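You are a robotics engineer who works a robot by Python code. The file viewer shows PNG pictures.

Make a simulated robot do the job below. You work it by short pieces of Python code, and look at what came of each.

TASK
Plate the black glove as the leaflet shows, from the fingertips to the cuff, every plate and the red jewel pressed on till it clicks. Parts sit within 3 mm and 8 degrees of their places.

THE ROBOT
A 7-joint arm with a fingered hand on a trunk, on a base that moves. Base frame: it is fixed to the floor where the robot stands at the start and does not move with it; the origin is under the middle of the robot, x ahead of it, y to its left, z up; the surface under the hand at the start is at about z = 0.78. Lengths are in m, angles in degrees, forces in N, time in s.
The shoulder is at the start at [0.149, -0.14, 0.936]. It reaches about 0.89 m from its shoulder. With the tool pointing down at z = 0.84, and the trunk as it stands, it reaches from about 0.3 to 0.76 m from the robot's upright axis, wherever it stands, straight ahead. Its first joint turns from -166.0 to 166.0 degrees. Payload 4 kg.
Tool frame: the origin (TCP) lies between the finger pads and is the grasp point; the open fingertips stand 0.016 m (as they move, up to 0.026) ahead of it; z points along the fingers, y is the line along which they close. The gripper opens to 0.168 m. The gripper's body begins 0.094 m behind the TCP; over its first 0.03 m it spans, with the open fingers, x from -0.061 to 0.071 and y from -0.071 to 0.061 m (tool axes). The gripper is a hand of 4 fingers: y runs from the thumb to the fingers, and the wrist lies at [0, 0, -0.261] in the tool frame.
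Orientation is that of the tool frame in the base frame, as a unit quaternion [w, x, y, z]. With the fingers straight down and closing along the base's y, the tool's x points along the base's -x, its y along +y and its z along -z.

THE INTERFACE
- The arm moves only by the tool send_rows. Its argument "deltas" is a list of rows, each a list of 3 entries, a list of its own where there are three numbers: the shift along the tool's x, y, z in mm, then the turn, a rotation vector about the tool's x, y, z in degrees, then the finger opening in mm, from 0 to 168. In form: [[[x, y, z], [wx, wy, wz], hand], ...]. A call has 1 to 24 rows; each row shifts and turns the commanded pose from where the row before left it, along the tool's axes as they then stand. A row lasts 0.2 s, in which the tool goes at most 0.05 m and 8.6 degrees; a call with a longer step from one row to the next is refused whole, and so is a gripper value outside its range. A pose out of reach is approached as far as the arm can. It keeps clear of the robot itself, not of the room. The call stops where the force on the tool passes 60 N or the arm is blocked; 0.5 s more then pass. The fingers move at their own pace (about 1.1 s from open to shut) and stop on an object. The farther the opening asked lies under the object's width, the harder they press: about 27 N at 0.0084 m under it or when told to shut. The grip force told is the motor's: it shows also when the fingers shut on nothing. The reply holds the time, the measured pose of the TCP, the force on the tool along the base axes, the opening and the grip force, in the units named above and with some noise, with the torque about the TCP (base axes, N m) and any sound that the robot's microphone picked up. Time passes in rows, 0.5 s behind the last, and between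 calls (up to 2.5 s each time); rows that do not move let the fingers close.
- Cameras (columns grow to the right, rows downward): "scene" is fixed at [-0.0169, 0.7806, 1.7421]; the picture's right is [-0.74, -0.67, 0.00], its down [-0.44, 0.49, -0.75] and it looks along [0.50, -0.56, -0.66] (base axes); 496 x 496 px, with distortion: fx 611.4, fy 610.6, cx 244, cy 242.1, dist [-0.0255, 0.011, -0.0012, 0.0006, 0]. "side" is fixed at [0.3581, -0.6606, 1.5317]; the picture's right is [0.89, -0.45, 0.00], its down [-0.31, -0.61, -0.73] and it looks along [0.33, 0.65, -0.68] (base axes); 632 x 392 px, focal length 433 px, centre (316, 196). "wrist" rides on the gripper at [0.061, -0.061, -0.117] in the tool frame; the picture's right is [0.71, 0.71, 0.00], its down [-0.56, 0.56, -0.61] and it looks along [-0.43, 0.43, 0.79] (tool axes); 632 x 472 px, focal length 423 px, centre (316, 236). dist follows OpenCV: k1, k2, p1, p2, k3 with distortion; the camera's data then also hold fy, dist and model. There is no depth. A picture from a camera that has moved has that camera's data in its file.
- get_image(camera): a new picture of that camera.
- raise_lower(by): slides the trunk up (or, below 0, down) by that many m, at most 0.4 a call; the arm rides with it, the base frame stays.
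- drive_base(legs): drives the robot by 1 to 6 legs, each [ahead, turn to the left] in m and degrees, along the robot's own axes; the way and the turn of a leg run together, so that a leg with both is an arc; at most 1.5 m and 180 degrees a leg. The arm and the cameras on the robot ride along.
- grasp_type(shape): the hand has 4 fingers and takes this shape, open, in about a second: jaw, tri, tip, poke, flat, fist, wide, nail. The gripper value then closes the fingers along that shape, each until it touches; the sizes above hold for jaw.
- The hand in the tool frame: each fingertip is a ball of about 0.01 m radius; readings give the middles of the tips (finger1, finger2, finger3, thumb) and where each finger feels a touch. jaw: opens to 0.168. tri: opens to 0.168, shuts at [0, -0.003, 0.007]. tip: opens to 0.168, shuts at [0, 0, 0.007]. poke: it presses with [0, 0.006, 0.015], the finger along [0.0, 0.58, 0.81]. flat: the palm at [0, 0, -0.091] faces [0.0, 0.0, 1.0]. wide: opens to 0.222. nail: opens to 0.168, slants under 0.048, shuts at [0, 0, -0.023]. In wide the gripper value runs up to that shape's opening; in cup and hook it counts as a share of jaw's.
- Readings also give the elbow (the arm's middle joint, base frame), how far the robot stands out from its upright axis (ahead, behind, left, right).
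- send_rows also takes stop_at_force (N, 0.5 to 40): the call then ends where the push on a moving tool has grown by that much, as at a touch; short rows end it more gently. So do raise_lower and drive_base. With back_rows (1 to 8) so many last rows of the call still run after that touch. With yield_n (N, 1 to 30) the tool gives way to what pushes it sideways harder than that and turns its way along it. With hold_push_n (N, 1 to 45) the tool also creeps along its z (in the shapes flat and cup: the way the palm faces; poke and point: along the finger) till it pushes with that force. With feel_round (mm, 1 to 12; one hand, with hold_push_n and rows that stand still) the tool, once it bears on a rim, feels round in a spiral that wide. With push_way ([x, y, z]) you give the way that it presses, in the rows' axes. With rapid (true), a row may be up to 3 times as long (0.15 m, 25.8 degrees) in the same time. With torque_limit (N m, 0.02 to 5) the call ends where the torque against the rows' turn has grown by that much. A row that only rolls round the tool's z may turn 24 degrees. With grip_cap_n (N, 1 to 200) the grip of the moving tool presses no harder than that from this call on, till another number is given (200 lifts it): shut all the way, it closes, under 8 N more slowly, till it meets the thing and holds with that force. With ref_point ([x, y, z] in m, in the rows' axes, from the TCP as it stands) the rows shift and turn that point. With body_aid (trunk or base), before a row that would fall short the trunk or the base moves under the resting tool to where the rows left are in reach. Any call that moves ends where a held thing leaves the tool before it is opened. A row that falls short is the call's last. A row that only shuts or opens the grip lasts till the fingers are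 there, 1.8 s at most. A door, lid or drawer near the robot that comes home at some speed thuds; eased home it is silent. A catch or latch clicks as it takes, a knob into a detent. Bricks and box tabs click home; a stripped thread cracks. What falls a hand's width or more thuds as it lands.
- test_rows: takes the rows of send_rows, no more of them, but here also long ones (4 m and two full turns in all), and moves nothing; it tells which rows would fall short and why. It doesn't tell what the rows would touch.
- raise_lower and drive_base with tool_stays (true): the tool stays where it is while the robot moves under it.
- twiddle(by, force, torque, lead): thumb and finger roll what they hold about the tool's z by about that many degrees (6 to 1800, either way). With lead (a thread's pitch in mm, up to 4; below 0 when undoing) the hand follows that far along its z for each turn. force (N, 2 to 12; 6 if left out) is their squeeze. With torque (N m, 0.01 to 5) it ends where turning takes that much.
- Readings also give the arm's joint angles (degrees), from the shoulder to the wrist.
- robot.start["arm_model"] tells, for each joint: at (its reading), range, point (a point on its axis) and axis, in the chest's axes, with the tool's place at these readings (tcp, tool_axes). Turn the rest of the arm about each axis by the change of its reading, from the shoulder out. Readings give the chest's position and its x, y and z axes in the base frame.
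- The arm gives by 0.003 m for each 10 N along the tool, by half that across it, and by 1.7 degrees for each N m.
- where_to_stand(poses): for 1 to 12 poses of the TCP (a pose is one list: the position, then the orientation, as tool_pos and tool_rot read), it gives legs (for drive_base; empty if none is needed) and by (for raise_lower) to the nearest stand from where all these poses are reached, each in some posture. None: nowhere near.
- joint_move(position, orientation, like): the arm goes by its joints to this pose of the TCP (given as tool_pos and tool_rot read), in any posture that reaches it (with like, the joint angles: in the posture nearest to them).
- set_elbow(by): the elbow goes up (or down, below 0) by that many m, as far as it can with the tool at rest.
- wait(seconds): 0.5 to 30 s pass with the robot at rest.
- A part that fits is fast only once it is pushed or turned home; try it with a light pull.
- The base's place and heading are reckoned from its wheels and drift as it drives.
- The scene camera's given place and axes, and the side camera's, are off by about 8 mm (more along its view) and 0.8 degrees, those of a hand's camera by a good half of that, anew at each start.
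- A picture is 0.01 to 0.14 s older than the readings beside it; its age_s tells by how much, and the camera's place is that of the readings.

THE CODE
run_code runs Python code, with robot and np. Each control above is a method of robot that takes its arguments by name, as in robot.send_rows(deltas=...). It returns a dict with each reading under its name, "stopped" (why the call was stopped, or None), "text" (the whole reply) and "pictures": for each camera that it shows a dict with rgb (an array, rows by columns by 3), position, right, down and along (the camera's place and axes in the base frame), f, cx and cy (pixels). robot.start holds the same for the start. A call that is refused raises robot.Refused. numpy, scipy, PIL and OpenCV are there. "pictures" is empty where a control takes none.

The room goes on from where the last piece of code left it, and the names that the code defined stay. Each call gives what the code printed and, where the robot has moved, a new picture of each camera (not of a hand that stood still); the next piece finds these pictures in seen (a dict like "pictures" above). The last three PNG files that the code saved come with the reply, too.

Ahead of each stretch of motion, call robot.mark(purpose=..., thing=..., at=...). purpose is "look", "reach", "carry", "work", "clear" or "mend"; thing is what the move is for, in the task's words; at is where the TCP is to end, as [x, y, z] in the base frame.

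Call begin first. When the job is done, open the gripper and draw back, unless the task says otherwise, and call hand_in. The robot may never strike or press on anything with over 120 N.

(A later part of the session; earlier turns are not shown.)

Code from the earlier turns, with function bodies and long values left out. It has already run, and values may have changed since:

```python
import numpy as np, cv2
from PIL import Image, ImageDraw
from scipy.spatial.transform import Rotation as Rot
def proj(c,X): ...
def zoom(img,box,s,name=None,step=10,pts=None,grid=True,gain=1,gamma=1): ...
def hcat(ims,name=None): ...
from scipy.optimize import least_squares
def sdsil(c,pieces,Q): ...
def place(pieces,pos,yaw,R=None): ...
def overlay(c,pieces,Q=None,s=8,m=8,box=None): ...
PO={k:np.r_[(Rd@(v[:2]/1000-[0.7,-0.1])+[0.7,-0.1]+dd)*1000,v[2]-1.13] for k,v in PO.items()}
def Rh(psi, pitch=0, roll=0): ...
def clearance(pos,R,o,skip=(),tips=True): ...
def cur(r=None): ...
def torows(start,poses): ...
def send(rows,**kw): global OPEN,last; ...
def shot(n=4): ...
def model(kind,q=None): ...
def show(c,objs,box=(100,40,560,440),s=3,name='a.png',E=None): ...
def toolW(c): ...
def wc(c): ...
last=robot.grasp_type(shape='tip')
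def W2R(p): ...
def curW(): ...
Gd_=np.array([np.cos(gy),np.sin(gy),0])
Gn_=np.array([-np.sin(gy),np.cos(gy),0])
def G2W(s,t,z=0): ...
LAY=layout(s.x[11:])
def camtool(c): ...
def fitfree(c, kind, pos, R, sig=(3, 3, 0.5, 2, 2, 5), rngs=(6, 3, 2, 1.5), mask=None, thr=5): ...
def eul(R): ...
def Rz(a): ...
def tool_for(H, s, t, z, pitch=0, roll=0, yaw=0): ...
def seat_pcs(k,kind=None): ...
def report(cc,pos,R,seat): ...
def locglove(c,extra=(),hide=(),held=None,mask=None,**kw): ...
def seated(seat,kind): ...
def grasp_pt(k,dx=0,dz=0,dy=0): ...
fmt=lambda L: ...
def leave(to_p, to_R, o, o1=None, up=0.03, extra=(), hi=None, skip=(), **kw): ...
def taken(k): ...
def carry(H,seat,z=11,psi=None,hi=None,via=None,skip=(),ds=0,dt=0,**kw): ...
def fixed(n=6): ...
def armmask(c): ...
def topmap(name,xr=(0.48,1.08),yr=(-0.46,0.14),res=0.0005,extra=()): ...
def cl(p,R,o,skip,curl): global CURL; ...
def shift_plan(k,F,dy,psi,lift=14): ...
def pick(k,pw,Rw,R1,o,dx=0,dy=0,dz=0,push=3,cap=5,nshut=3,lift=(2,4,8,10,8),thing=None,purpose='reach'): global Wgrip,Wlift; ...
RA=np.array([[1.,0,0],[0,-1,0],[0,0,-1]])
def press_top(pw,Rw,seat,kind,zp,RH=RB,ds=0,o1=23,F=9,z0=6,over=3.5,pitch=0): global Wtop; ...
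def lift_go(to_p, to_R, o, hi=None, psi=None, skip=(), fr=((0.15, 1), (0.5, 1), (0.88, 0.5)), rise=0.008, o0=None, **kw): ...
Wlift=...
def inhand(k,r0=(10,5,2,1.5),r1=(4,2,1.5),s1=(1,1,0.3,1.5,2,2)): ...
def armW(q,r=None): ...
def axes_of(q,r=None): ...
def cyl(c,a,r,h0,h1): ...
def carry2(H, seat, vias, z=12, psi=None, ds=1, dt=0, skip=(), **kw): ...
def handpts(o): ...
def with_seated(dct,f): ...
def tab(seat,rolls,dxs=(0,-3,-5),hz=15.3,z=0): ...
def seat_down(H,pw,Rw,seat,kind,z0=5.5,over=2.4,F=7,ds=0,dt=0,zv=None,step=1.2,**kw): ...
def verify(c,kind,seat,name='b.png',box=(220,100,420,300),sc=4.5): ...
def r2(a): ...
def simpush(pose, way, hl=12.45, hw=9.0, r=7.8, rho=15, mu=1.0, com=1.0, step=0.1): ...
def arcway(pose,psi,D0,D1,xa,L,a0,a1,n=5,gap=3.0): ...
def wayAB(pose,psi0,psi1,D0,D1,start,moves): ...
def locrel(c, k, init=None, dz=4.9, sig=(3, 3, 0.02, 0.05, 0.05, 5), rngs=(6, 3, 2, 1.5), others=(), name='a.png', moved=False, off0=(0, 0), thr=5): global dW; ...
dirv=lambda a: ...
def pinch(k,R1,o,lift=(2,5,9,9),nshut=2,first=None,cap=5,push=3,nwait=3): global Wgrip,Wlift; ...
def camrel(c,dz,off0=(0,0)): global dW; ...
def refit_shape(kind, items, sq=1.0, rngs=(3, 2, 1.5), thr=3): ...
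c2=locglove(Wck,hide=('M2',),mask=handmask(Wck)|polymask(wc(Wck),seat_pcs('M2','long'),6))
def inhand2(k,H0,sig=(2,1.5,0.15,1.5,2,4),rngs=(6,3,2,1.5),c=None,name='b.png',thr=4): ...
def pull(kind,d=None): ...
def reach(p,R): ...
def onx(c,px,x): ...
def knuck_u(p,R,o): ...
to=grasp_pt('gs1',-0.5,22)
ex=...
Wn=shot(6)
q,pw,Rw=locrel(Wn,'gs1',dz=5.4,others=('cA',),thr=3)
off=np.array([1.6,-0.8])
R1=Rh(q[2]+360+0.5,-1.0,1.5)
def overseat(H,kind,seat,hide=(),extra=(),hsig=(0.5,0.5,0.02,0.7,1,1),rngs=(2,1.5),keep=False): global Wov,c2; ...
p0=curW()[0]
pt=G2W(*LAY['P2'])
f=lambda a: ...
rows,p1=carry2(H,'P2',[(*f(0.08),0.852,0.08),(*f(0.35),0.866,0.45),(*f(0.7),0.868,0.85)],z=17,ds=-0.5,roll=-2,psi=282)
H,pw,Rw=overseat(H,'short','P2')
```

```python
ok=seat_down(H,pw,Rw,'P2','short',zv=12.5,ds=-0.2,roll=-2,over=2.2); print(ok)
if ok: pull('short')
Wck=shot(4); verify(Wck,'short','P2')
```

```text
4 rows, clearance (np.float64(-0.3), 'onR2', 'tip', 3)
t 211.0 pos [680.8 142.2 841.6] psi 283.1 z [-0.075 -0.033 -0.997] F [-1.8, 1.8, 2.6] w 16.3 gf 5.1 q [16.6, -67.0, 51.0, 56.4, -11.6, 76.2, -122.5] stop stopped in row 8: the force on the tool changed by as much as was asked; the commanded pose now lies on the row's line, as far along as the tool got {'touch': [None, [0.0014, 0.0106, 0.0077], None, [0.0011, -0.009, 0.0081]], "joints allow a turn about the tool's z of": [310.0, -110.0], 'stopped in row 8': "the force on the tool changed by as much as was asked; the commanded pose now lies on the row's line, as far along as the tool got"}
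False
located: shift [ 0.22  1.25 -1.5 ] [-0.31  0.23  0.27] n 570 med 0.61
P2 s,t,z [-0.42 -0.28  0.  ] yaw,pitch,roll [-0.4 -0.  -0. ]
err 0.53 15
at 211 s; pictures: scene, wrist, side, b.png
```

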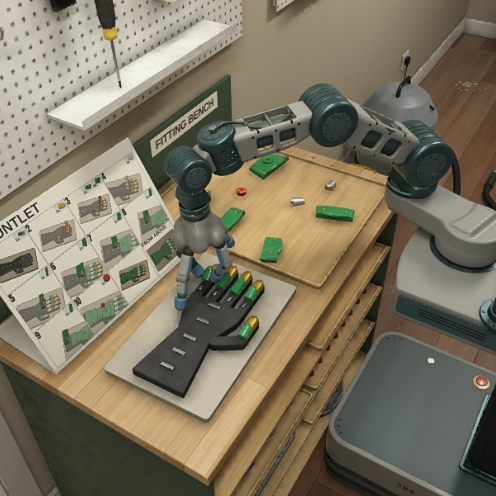

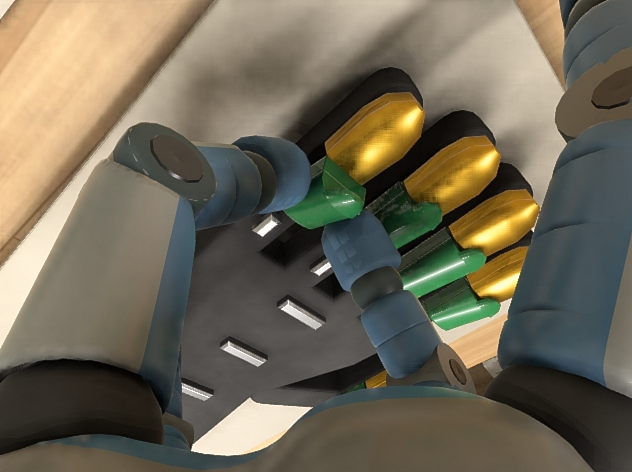

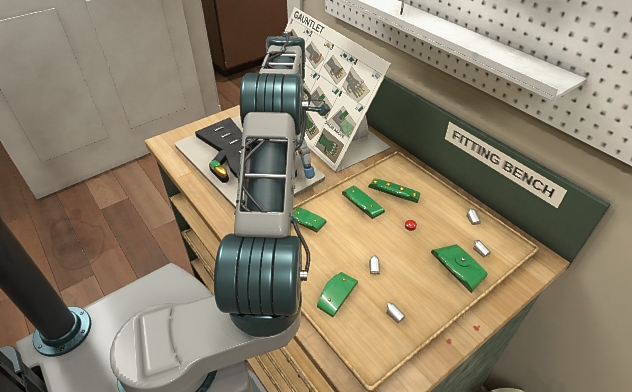

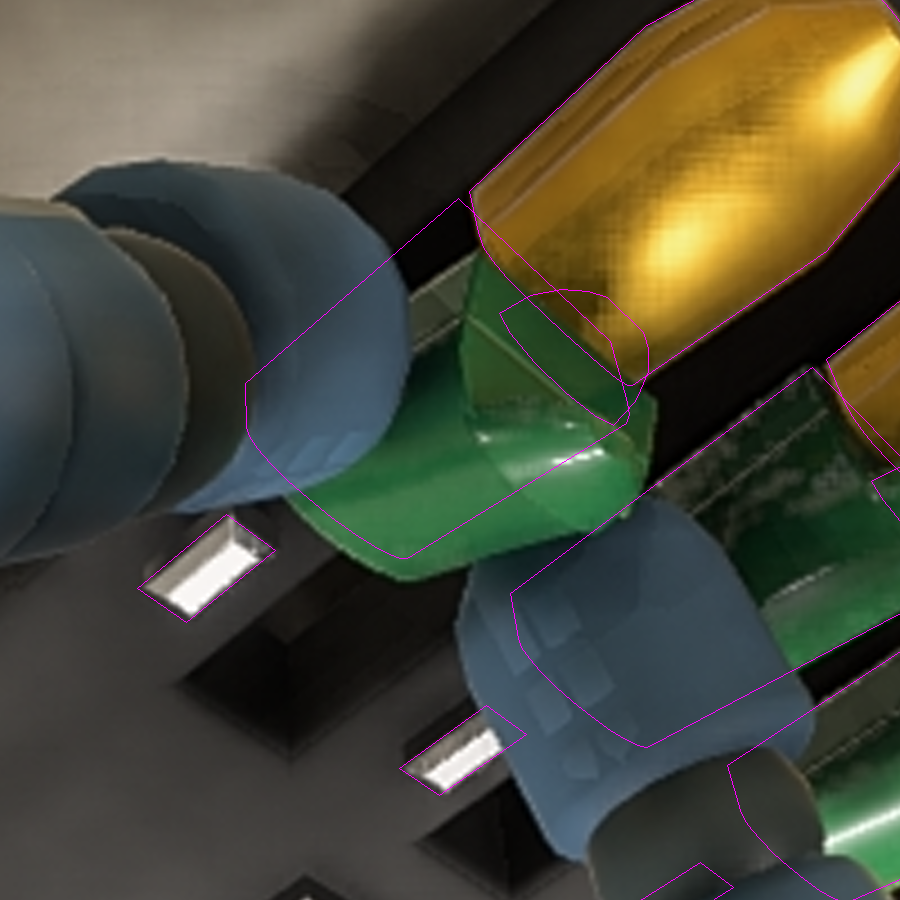

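```python
Wj=shot(8); ct=camtool(Wj); best=[]
piv=np.array([0.0005,0.001,0.0083])
for ang in(15,20,25,30,35,40):
    Rr=Rot.from_euler('y',ang,degrees=True).as_matrix(); h0=(piv+Rr@(H[0]-piv),Rr@H[1])
    a,b,E,p,e=fitfree(ct,'short',*h0,sig=(1,0.7,0.7,2,5,3),rngs=(5,3,2,1.5),thr=4); best.append((e,len(E),a,b,E)); print(ang,round(e,2),len(E),(a*1000).round(1),eul(RA.T@b))
e,n,a,b,E=min(best,key=lambda x:x[0]/x[1]); Hj=(a,b)
c2=locglove(Wj,hide=('P2',),held=place(model('short'),a,0,b)); pw,Rw=toolW(c2); report(c2,pw+Rw@a,Rw@b,'P2'); print('dW',((cur()[0]-pw)*1000).round(1))
show(c2,c2['objs']+[place(model('short'),pw+Rw@a,0,Rw@b)],(240,110,400,270),6,'b.png',c2['E']+[E])
def stz(P): d=np.atleast_2d(P)-G2W(0,0); return (np.c_[d@Gd_,d@Gn_,d[:,2]]*1000).round(1)
print(stz(np.array([pw+Rw@(a+b@np.array([x,y,0])/1000) for x in(12.6,-12.6) for y in(10,-10)])),stz(pw))
```

```text
15 0.19 76 [ 1.9  0.5 16. ] [ -1.48 -11.62   6.15]
20 0.21 76 [ 1.9  0.5 16. ] [ -1.55 -11.7    6.01]
25 0.18 76 [ 1.8  0.6 16.2] [ -1.45 -11.43   6.15]
30 0.18 83 [ 6.1 -2.9  7.6] [  0.16 -22.03   2.48]
35 0.18 83 [ 6.1 -2.8  7.7] [  0.15 -21.95   2.47]
40 0.17 83 [ 6.1 -2.8  7.7] [  0.22 -21.92   2.47]
located: shift [ 0.21  1.25 -1.52] [-0.31  0.23  0.27] n 572 med 0.61
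P2 s,t,z [ 5.37  3.76 14.03] yaw,pitch,roll [  3.75 -22.97  -2.88]
dW [-0.5  1.5  7.5]
[[76.3 67.2 18.5]
 [77.2 47.2 19.4]
 [53.2 65.7  8.6]
 [54.1 45.7  9.6]] [[59.  54.2 21.8]]
at 211 s; pictures: b.png
```

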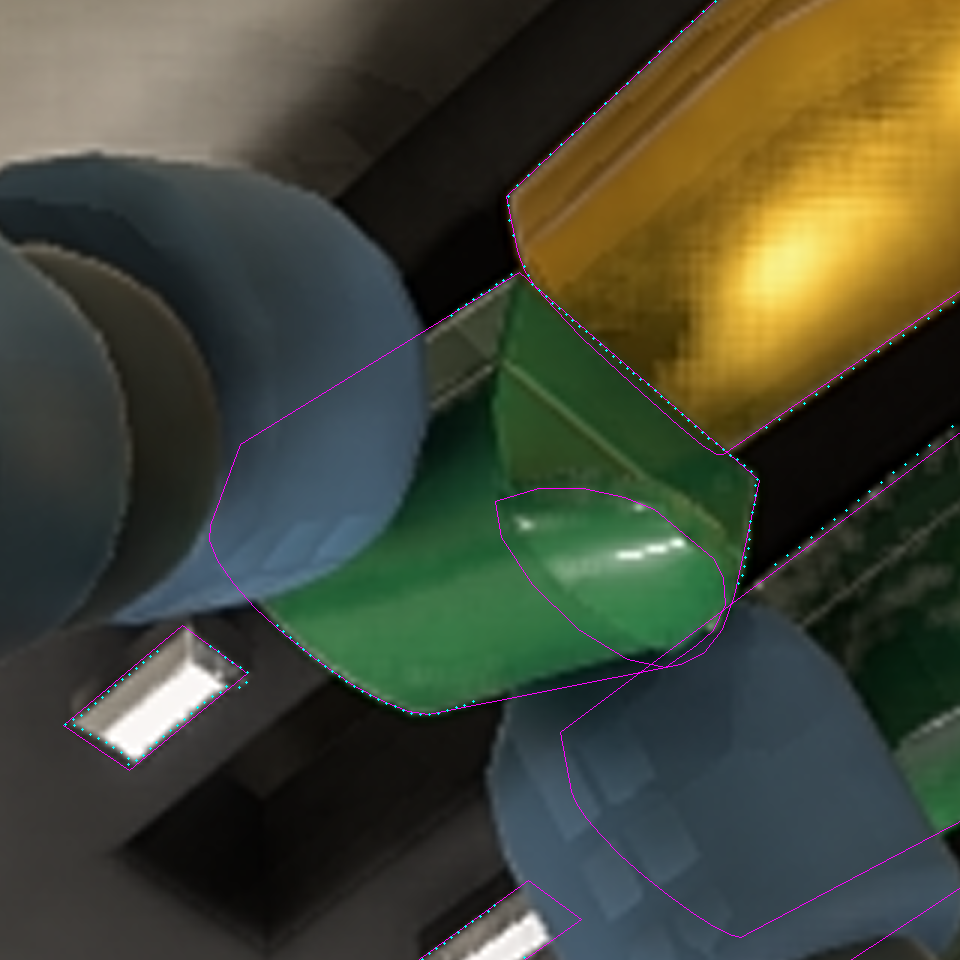

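```python
zoom(Wj['rgb'],(275,140,380,240),11,'a.png',gamma=0.75,grid=True)
ctl=camtool(Wlift); 
P=lambda h,pts:h[0]+np.array(pts)/1000@h[1].T
print(proj(ctl,P(H,[(12.6,10,0),(12.6,10,4.4),(12.6,10,5),(12.6,-10,0),(12.6,-10,4.4)])).round(1))
zoom(Wlift['rgb'],(275,140,380,240),11,'b.png',gamma=0.75,grid=True)
```

```text
[[323.1 153.6]
 [323.9 159.7]
 [324.  160.5]
 [358.7 186.4]
 [360.2 192.8]]
at 211 s; pictures: a.png, b.png
```

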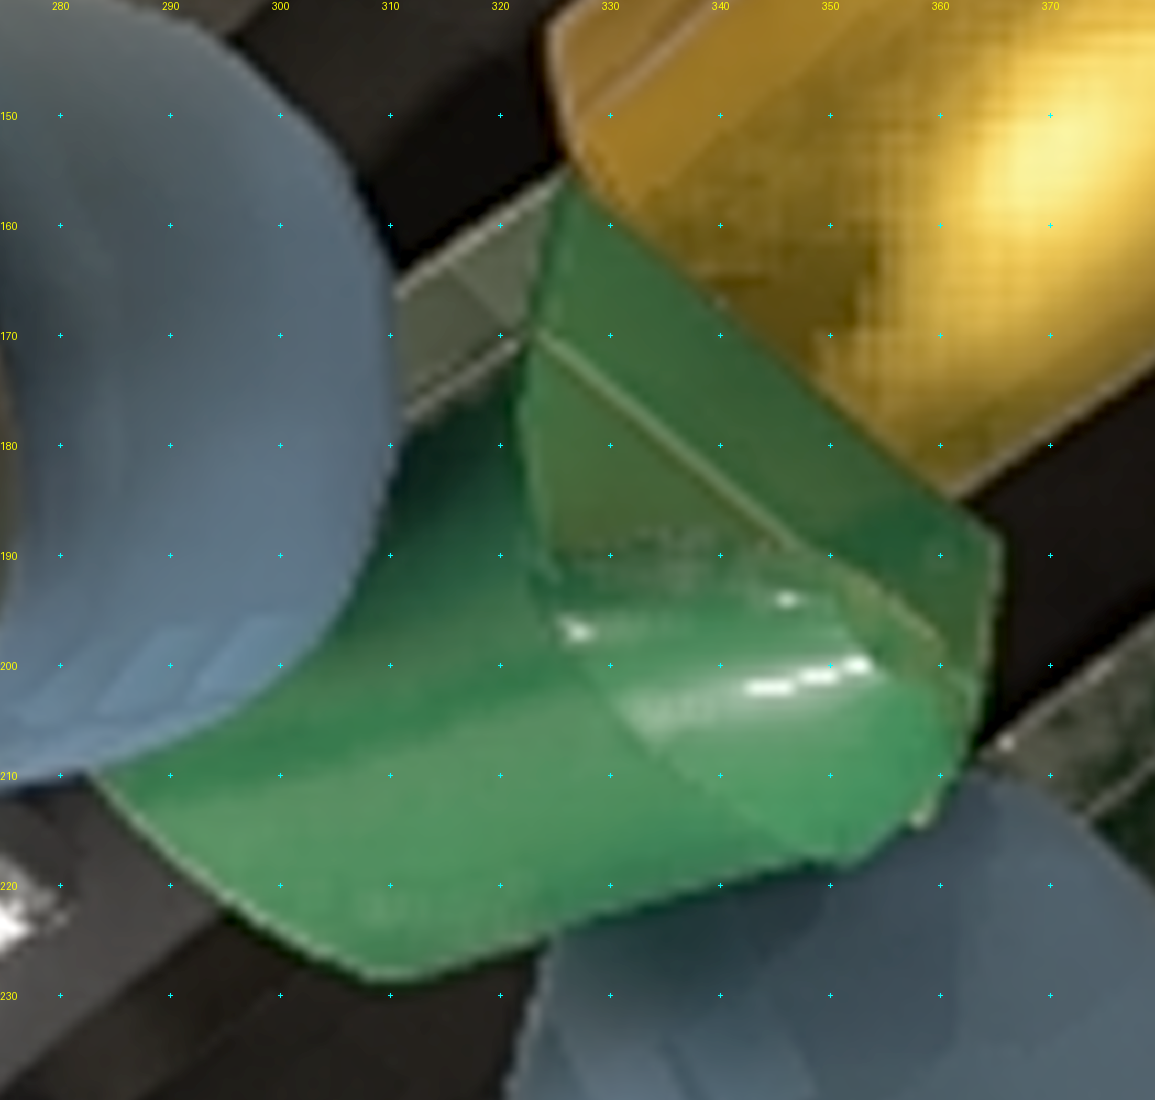

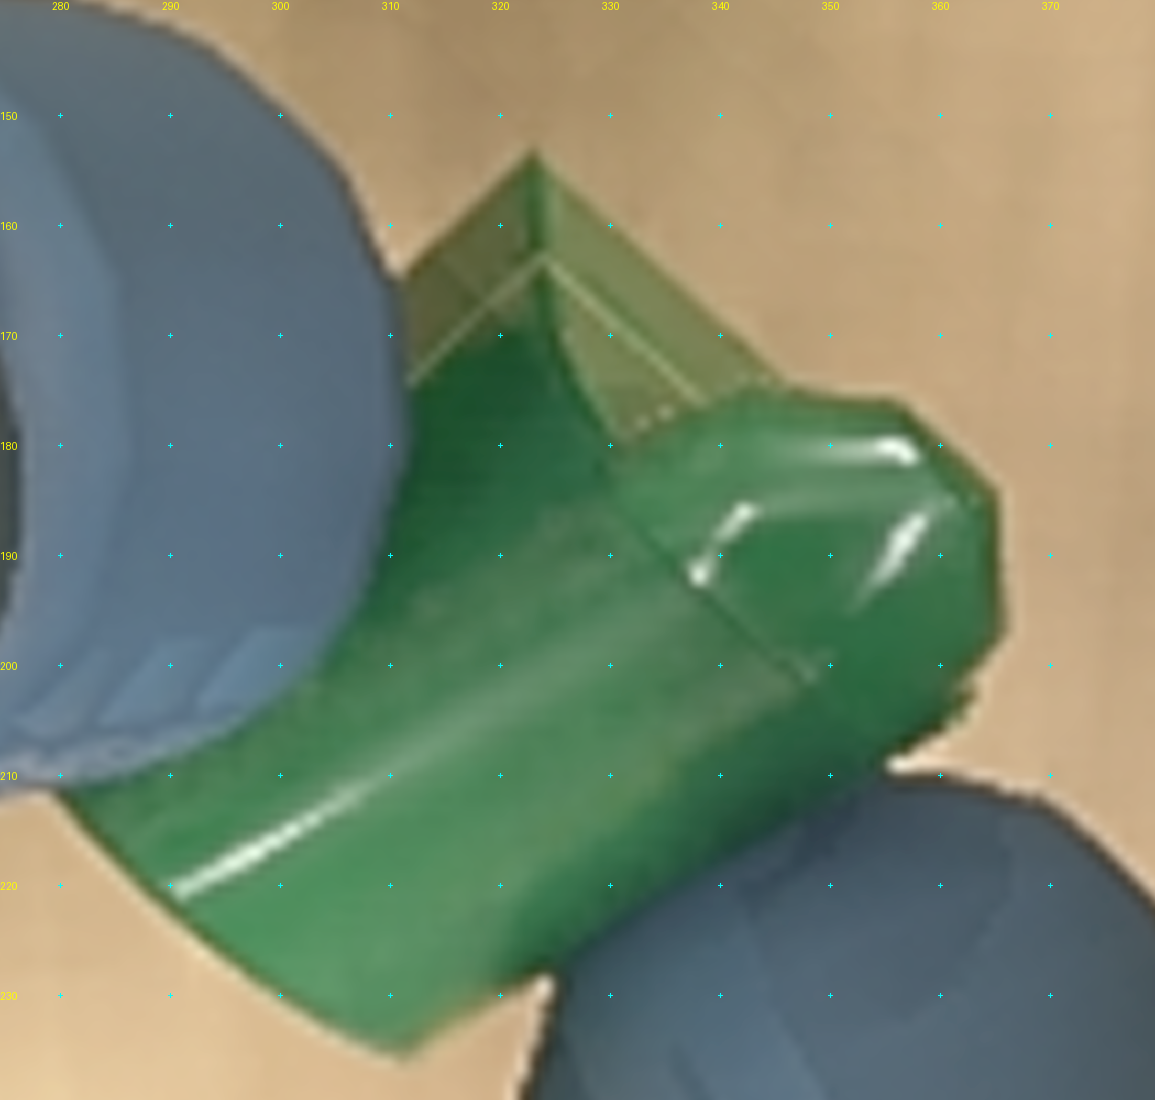

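```python
hs=6.7; print(proj(ctl,P(H,[(12.6,10,hs)])).round(1))
ct=camtool(Wj)
pts=[(12.6,10,hs),(12.6,-10,0),(12.6,10,0),(12.6,-10,hs)]; px=np.array([(323.2,169.5),(365.7,188.7),(326.3,155.0),(363.5,202.7)]); wt=np.array([1,1,0.7,0.3])
sil=np.array([(283,210),(290,218),(300,225),(310,228.8),(318,226.6),(323,224.7),(310.5,166.3),(318,161),(335,220.5)])
def hp_(x): Rr=Rot.from_rotvec(np.radians(x[3:])).as_matrix(); return piv+Rr@(H[0]-piv)+x[:3]/1000,Rr@H[1]
r=least_squares(lambda x:np.r_[((proj(ct,P(hp_(x),pts))-px)*wt[:,None]).ravel()/0.5,sdsil(ct,place(model('short'),hp_(x)[0],0,hp_(x)[1]),sil)/0.6,x[:3]/[1,0.4,1],x[3]/2,x[5]/2],[0,0,0,0,20,0]); print(r.x.round(2),r.fun.round(1))
Hj=hp_(r.x); report(None,pw+Rw@Hj[0],Rw@Hj[1],'P2'); print(stz(pw+P(Hj,[(x,y,0) for x in(12.6,-12.6) for y in(10,-10)])@Rw.T))
hcat([overlay(ct,place(model('short'),Hj[0],0,Hj[1]),np.r_[px,sil],8)],'a.png')
print(stz(np.concatenate(seat_pcs('P1')))[:,0].min())
```

```text
[[324.4 163. ]]
[ 0.51 -0.46 -1.11  0.03 18.09 -0.81] [ 0.3 -1.1 -3.1 -0.4  0.1  1.  -0.7 -0.6 -0.1  1.8  1.7  0.6 -0.7 -1.3  0.4  0.8 -2.2  0.5 -1.1 -1.1  0.  -0.4]
P2 s,t,z [ 2.48 -0.19  7.41] yaw,pitch,roll [  2.96 -18.3   -2.23]
[[73.9 63.1 11. ]
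 [74.6 43.2 11.7]
 [50.  61.9  3.1]
 [50.8 41.9  3.8]]
73.5
at 211 s; pictures: a.png
```

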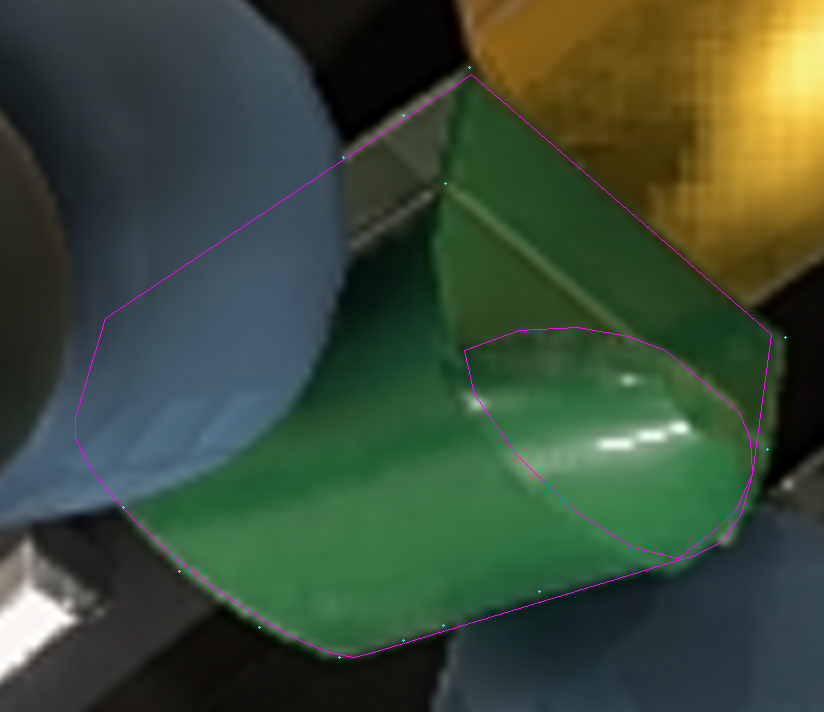

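```python
steps=[(-1.5,1.2),(-2.8,0.6),(-2.9,-1.4),(-2.7,-3.0),(-1.7,-4.5),(-0.8,-5.7),(-0.2,-6.9),(0,-8.0),(0,-9.0)]
poses=[(pw+(Gd_*a_+np.array([0,0,b_]))/1000,Rw,0) for a_,b_ in steps]
robot.mark(purpose='mend',thing='short green finger plate',at=W2R(poses[-1][0]).tolist())
send(torows((pw,Rw),poses),stop_at_force=9); ok='snap' in str(last.get('heard','')); print(ok)
if ok: pull('short')
Wck=shot(4); verify(Wck,'short','P2')
```

```text
t 213.0 pos [681.5 142.8 839.2] psi 283.1 z [-0.075 -0.033 -0.997] F [-0.6, 1.5, 3.4] w 17.5 gf 4.8 q [16.4, -66.7, 51.2, 56.4, -11.5, 76.0, -122.6] stop stopped in row 7: the force on the tool changed by as much as was asked; the commanded pose now lies on the row's line, as far along as the tool got {'touch': [None, [0.0013, 0.0111, 0.0079], None, [0.0002, -0.0086, 0.0071]], "joints allow a turn about the tool's z of": [310.0, -110.0], 'stopped in row 7': "the force on the tool changed by as much as was asked; the commanded pose now lies on the row's line, as far along as the tool got"}
False
located: shift [ 0.89  0.41 -2.02] [-0.04  0.08  0.01] n 579 med 0.78
P2 s,t,z [ 0.05  0.1  -0.  ] yaw,pitch,roll [-0.54 -0.   -0.  ]
err 0.84 17
at 213 s; pictures: scene, wrist, side, b.png
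```

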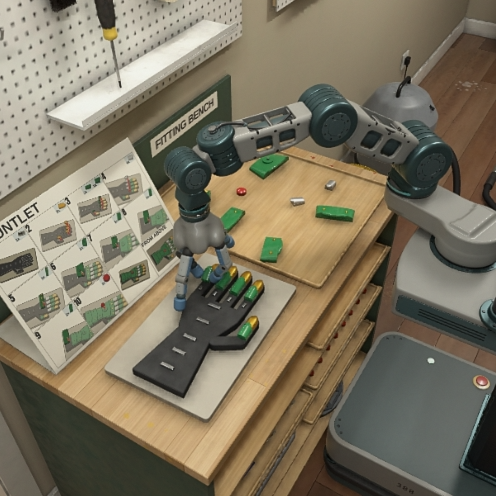

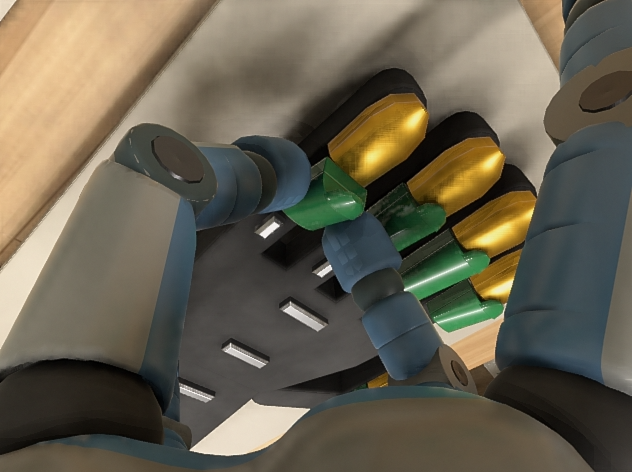

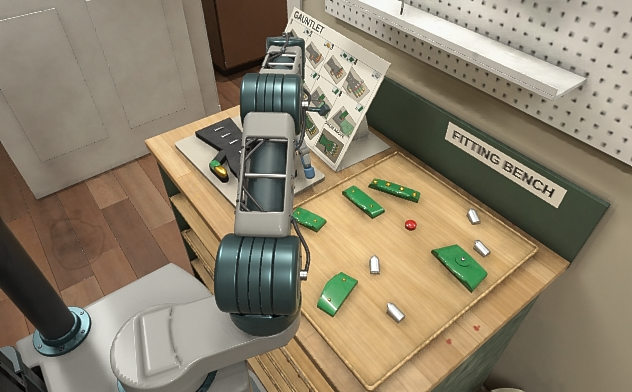

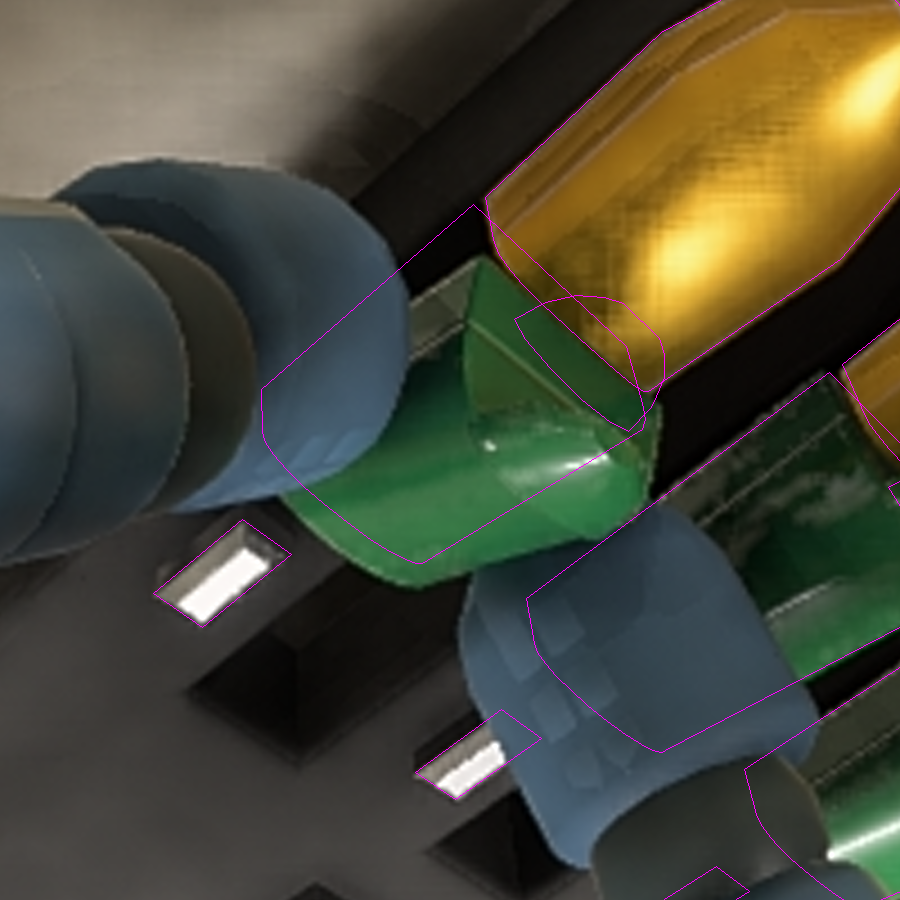

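```python
Wj=shot(8); zoom(Wj['rgb'],(270,140,380,245),11,'a.png',gamma=0.7,grid=True)
c2=locglove(Wj,hide=('P2',),held=place(model('short'),Hj[0],0,Hj[1])); pw,Rw=toolW(c2); print(stz(pw),'dW',((cur()[0]-pw)*1000).round(1))
show(c2,c2['objs'],(100,30,560,420),2.8,'b.png',c2['E'])
r_=robot.wait(seconds=0.5) if False else None
print(last['contact_force'],last['ft_torque'])
```

```text
located: shift [ 0.86  0.39 -2.07] [-0.02  0.09 -0.01] n 588 med 0.81
[[58.4 55.2 21.4]] dW [-0.7  1.3  5.5]
[-0.6, 1.5, 3.4] [-0.03, 0.01, 0.0]
at 213 s; pictures: a.png, b.png
```

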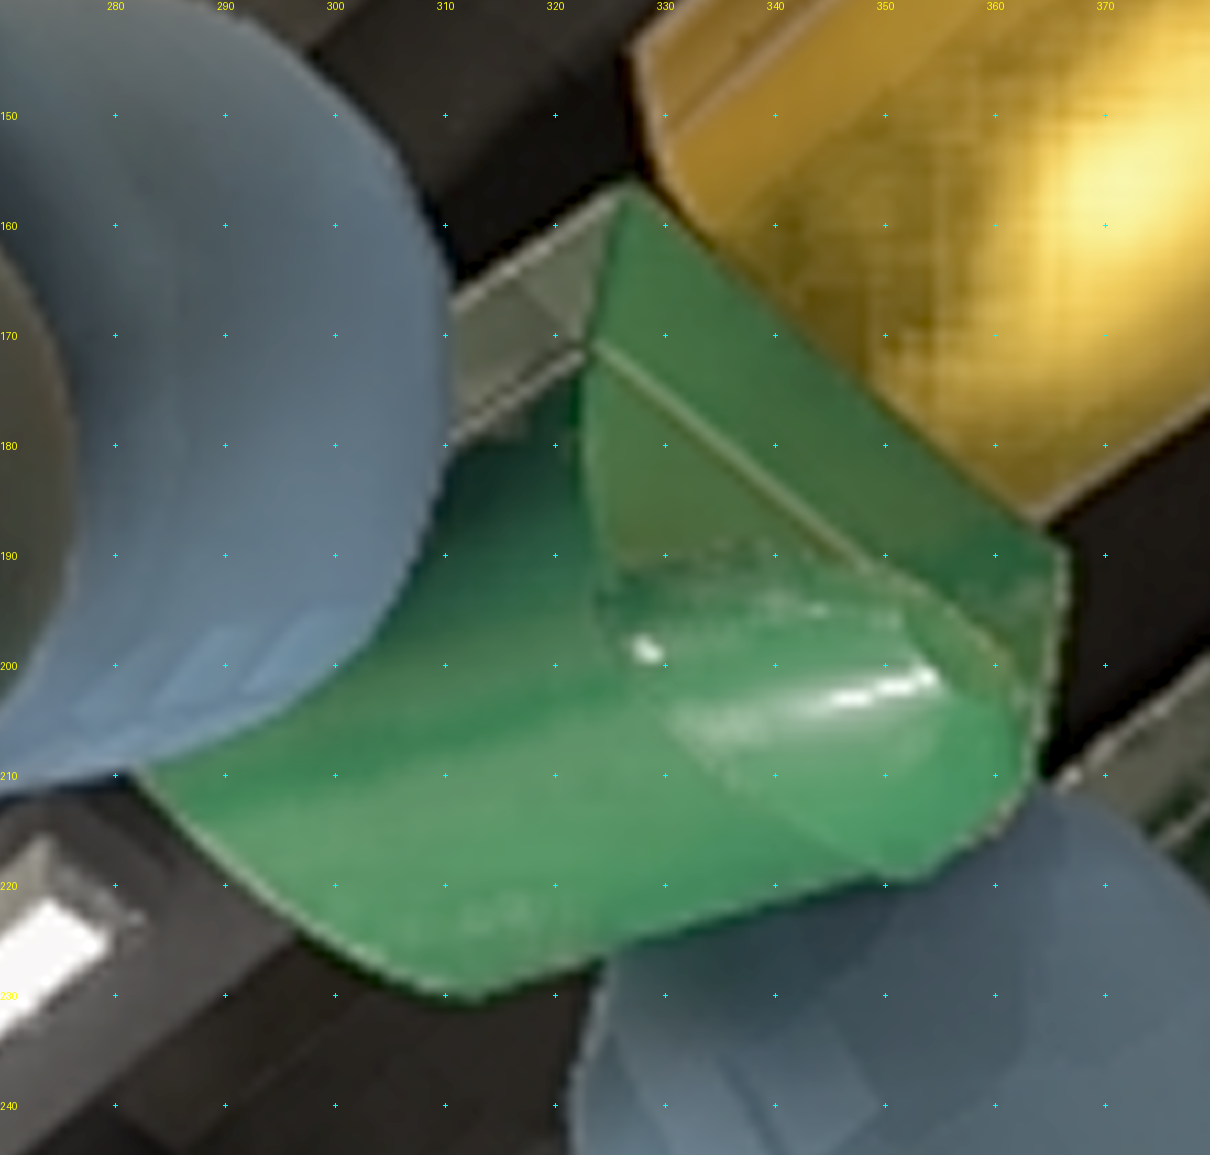

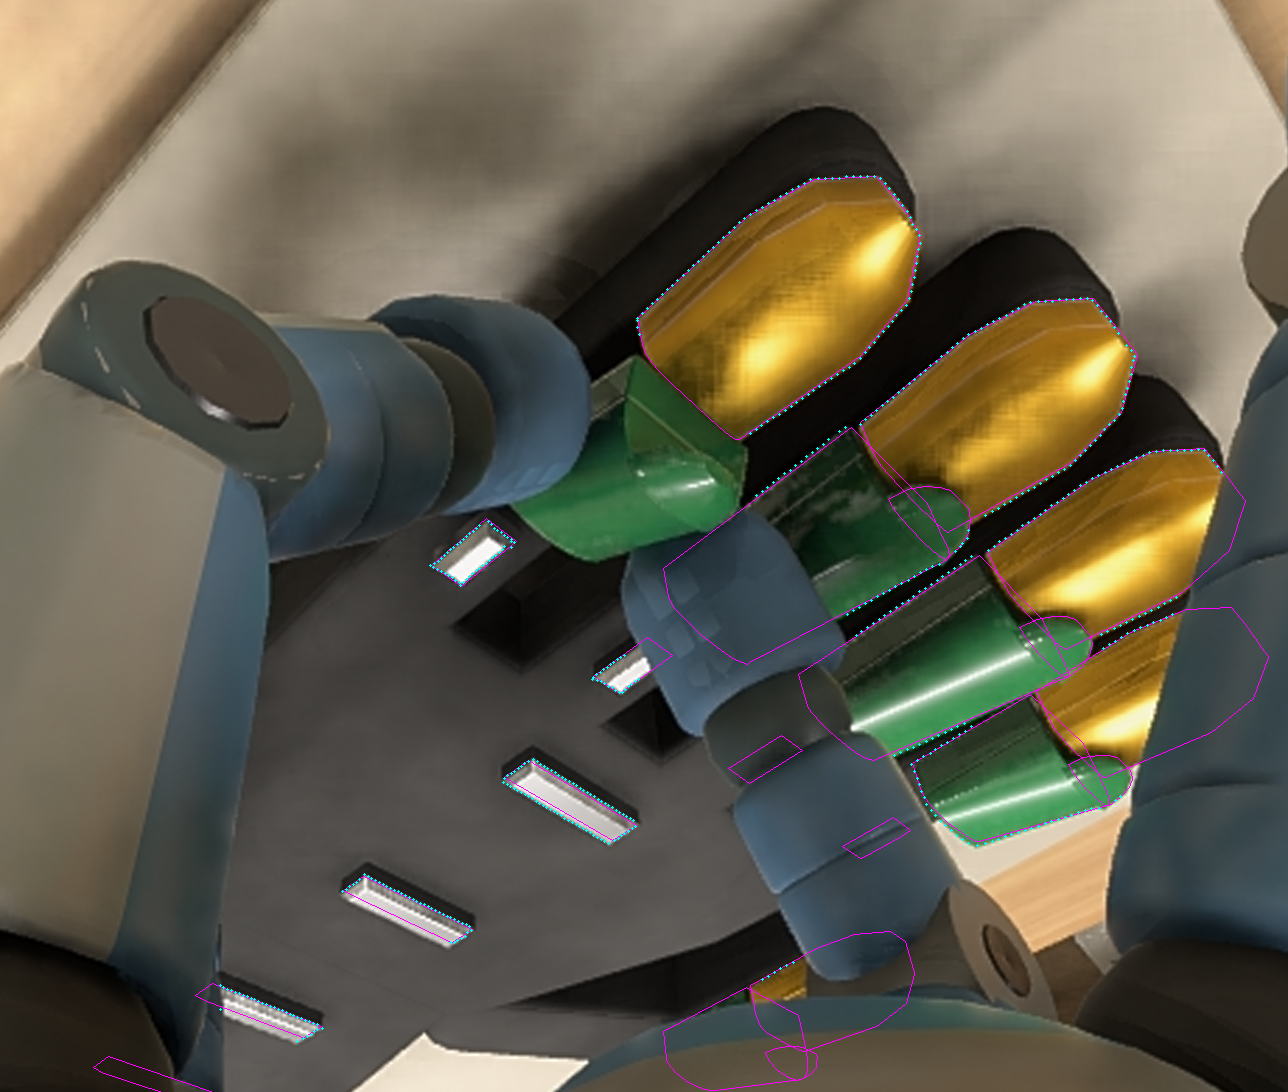

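```python
ct=camtool(Wj)
# calibrate the corner points on the level picture
def feat_fit(c,h,pts,px,wt,sil,x0,pri):
    f=lambda x:(piv+Rot.from_rotvec(np.radians(x[3:])).as_matrix()@(h[0]-piv)+x[:3]/1000,Rot.from_rotvec(np.radians(x[3:])).as_matrix()@h[1])
    r=least_squares(lambda x:np.r_[((proj(c,P(f(x),pts))-px)*wt[:,None]).ravel()/0.4,sdsil(c,place(model('short'),f(x)[0],0,f(x)[1]),sil)/0.8,x/pri],x0); print(r.x.round(2),r.fun.round(1)); return f(r.x)
print(proj(ctl,P(H,[(12.6,10,0),(12.6,10,hs),(19.4,0,14.6),(12.6,0,18.1)])).round(1))
pts=[(12.6,10,hs),(12.6,-10,0),(12.6,10,0)]; px=np.array([(323.3,170.8),(366.6,189.6),(326.6,155.2)]); wt=np.array([1,0.7,1])
sil=np.array([(282,209.5),(290,218.5),(300,225.6),(311,230.2),(322,227.5),(310.5,167),(318,161.4)])
for pri in([1,0.4,1,2,100,2],[2,1,2,4,100,4]):
    Hj=feat_fit(ct,H,pts,px,wt,sil,[0,0,0,0,22,0],np.array(pri))
    report(None,pw+Rw@Hj[0],Rw@Hj[1],'P2'); print(stz(pw+P(Hj,[(x,y,0) for x in(12.6,-12.6) for y in(10,-10)])@Rw.T).tolist())
hcat([overlay(ct,place(model('short'),Hj[0],0,Hj[1]),np.r_[px,sil],8)],'a.png')
s,d=fixed(10); ims=[]
for c in(s,d):
    ctr=proj(c,G2W(60,52,8)[None])[0]; bx=(int(ctr[0])-25,int(ctr[1])-25,int(ctr[0])+25,int(ctr[1])+25)
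    show(c,[seat_pcs('P1'),place(model('short'),pw+Rw@Hj[0],0,Rw@Hj[1])],bx,14,'t.png'); ims.append(Image.open('t.png').copy())
hcat(ims,'b.png')
```

```text
[[323.1 153.6]
 [324.4 163. ]
 [360.7 180.3]
 [346.8 198.1]]
[ 0.92 -0.43 -2.3  -0.48 18.52 -1.99] [ 0.2 -2.4 -2.  -0.7 -0.1  3.2  0.   1.2  1.2  0.6 -0.2  0.9  1.4  0.9 -1.1 -2.3 -0.2  0.2 -1. ]
P2 s,t,z [2.23 0.93 8.13] yaw,pitch,roll [  3.89 -18.26  -2.72]
[[73.5, 64.4, 11.6], [74.5, 44.5, 12.5], [49.6, 62.8, 3.7], [50.6, 42.8, 4.6]]
[ 1.86 -1.59 -4.63  0.09 19.65 -1.69] [-0.1 -1.8 -0.8 -0.5  0.1  2.4 -0.7  0.7  0.8  0.6 -0.2  0.2  0.9  0.9 -1.6 -2.3  0.   0.2 -0.4]
P2 s,t,z [ 3.25  2.37 10.41] yaw,pitch,roll [  3.59 -19.42  -2.11]
[[74.4, 65.8, 14.3], [75.4, 45.8, 14.9], [50.7, 64.3, 5.9], [51.7, 44.4, 6.6]]
at 213 s; pictures: a.png, t.png, b.png
```

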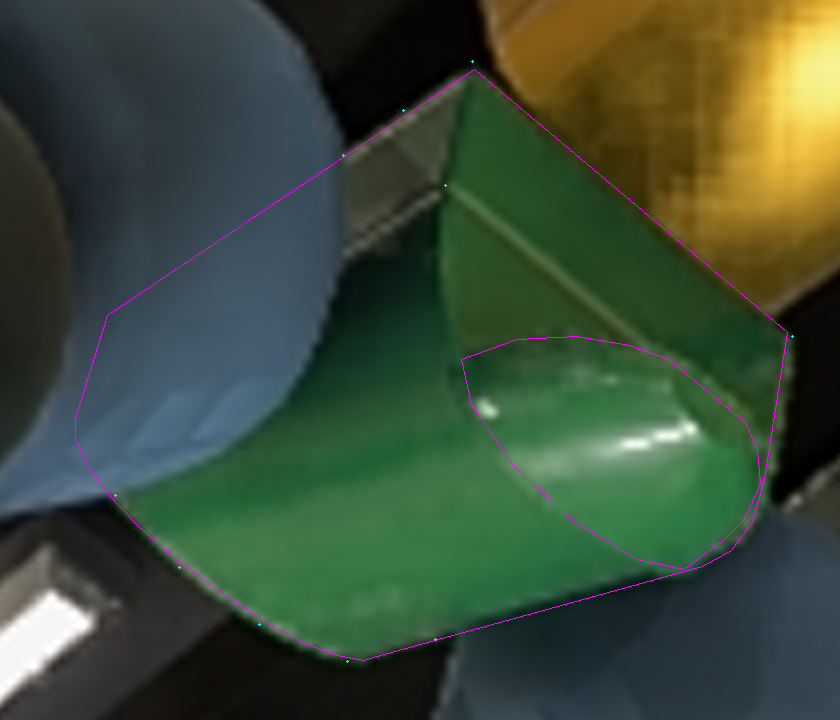

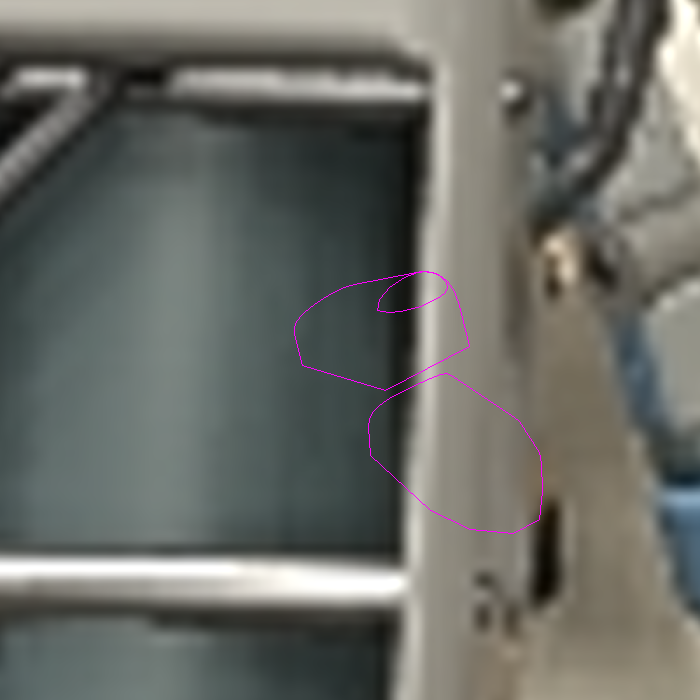

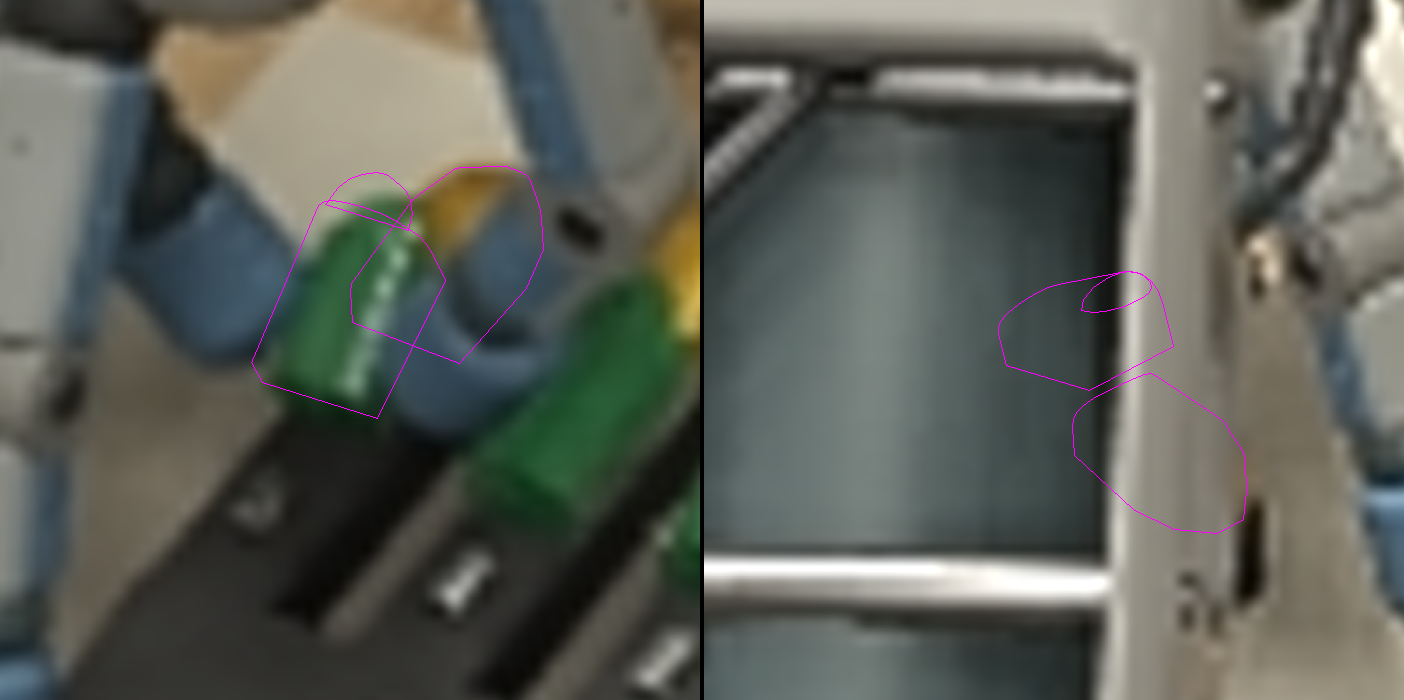

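```python
pj=pw.copy()
mv=lambda a_,b_,c_=0:(pj+(Gd_*a_+Gn_*c_+np.array([0,0,b_]))/1000,Rw,0)
poses=[mv(-0.5,2.4),mv(-2.8,2.6,-0.3),mv(-4.5,1.6,-0.6),mv(-4.5,0.3,-0.6),mv(-4.5,-0.9,-0.6),mv(-4.5,-2.0,-0.6),mv(-4.5,-3.0,-0.6),mv(-4.5,-4.0,-0.6)]
robot.mark(purpose='mend',thing='short green finger plate',at=W2R(poses[-1][0]).tolist())
send(torows((pw,Rw),poses),stop_at_force=6)
Wj=shot(8); c2=locglove(Wj,hide=('P2',),held=place(model('short'),Hj[0],0,Hj[1])); pw,Rw=toolW(c2); print(stz(pw),'dW',((cur()[0]-pw)*1000).round(1))
zoom(Wj['rgb'],(240,130,390,250),8,'a.png',gamma=0.7,grid=True)
```

```text
t 215.2 pos [679.7 147.4 836.1] psi 283.1 z [-0.075 -0.033 -0.997] F [0.0, -1.0, 3.2] w 16.5 gf 4.5 q [15.5, -66.3, 51.8, 56.1, -11.4, 75.7, -122.3] stop None {'touch': [None, [0.0011, 0.0112, 0.0085], None, [0.0011, -0.0085, 0.0079]], "joints allow a turn about the tool's z of": [310.0, -110.0]}
located: shift [ 1.63  0.73 -2.26] [-0.34  0.25  0.21] n 619 med 0.7
[[53.  53.7 16.4]] dW [0.1 0.9 7.4]
at 215 s; pictures: scene, wrist, side, a.png
```

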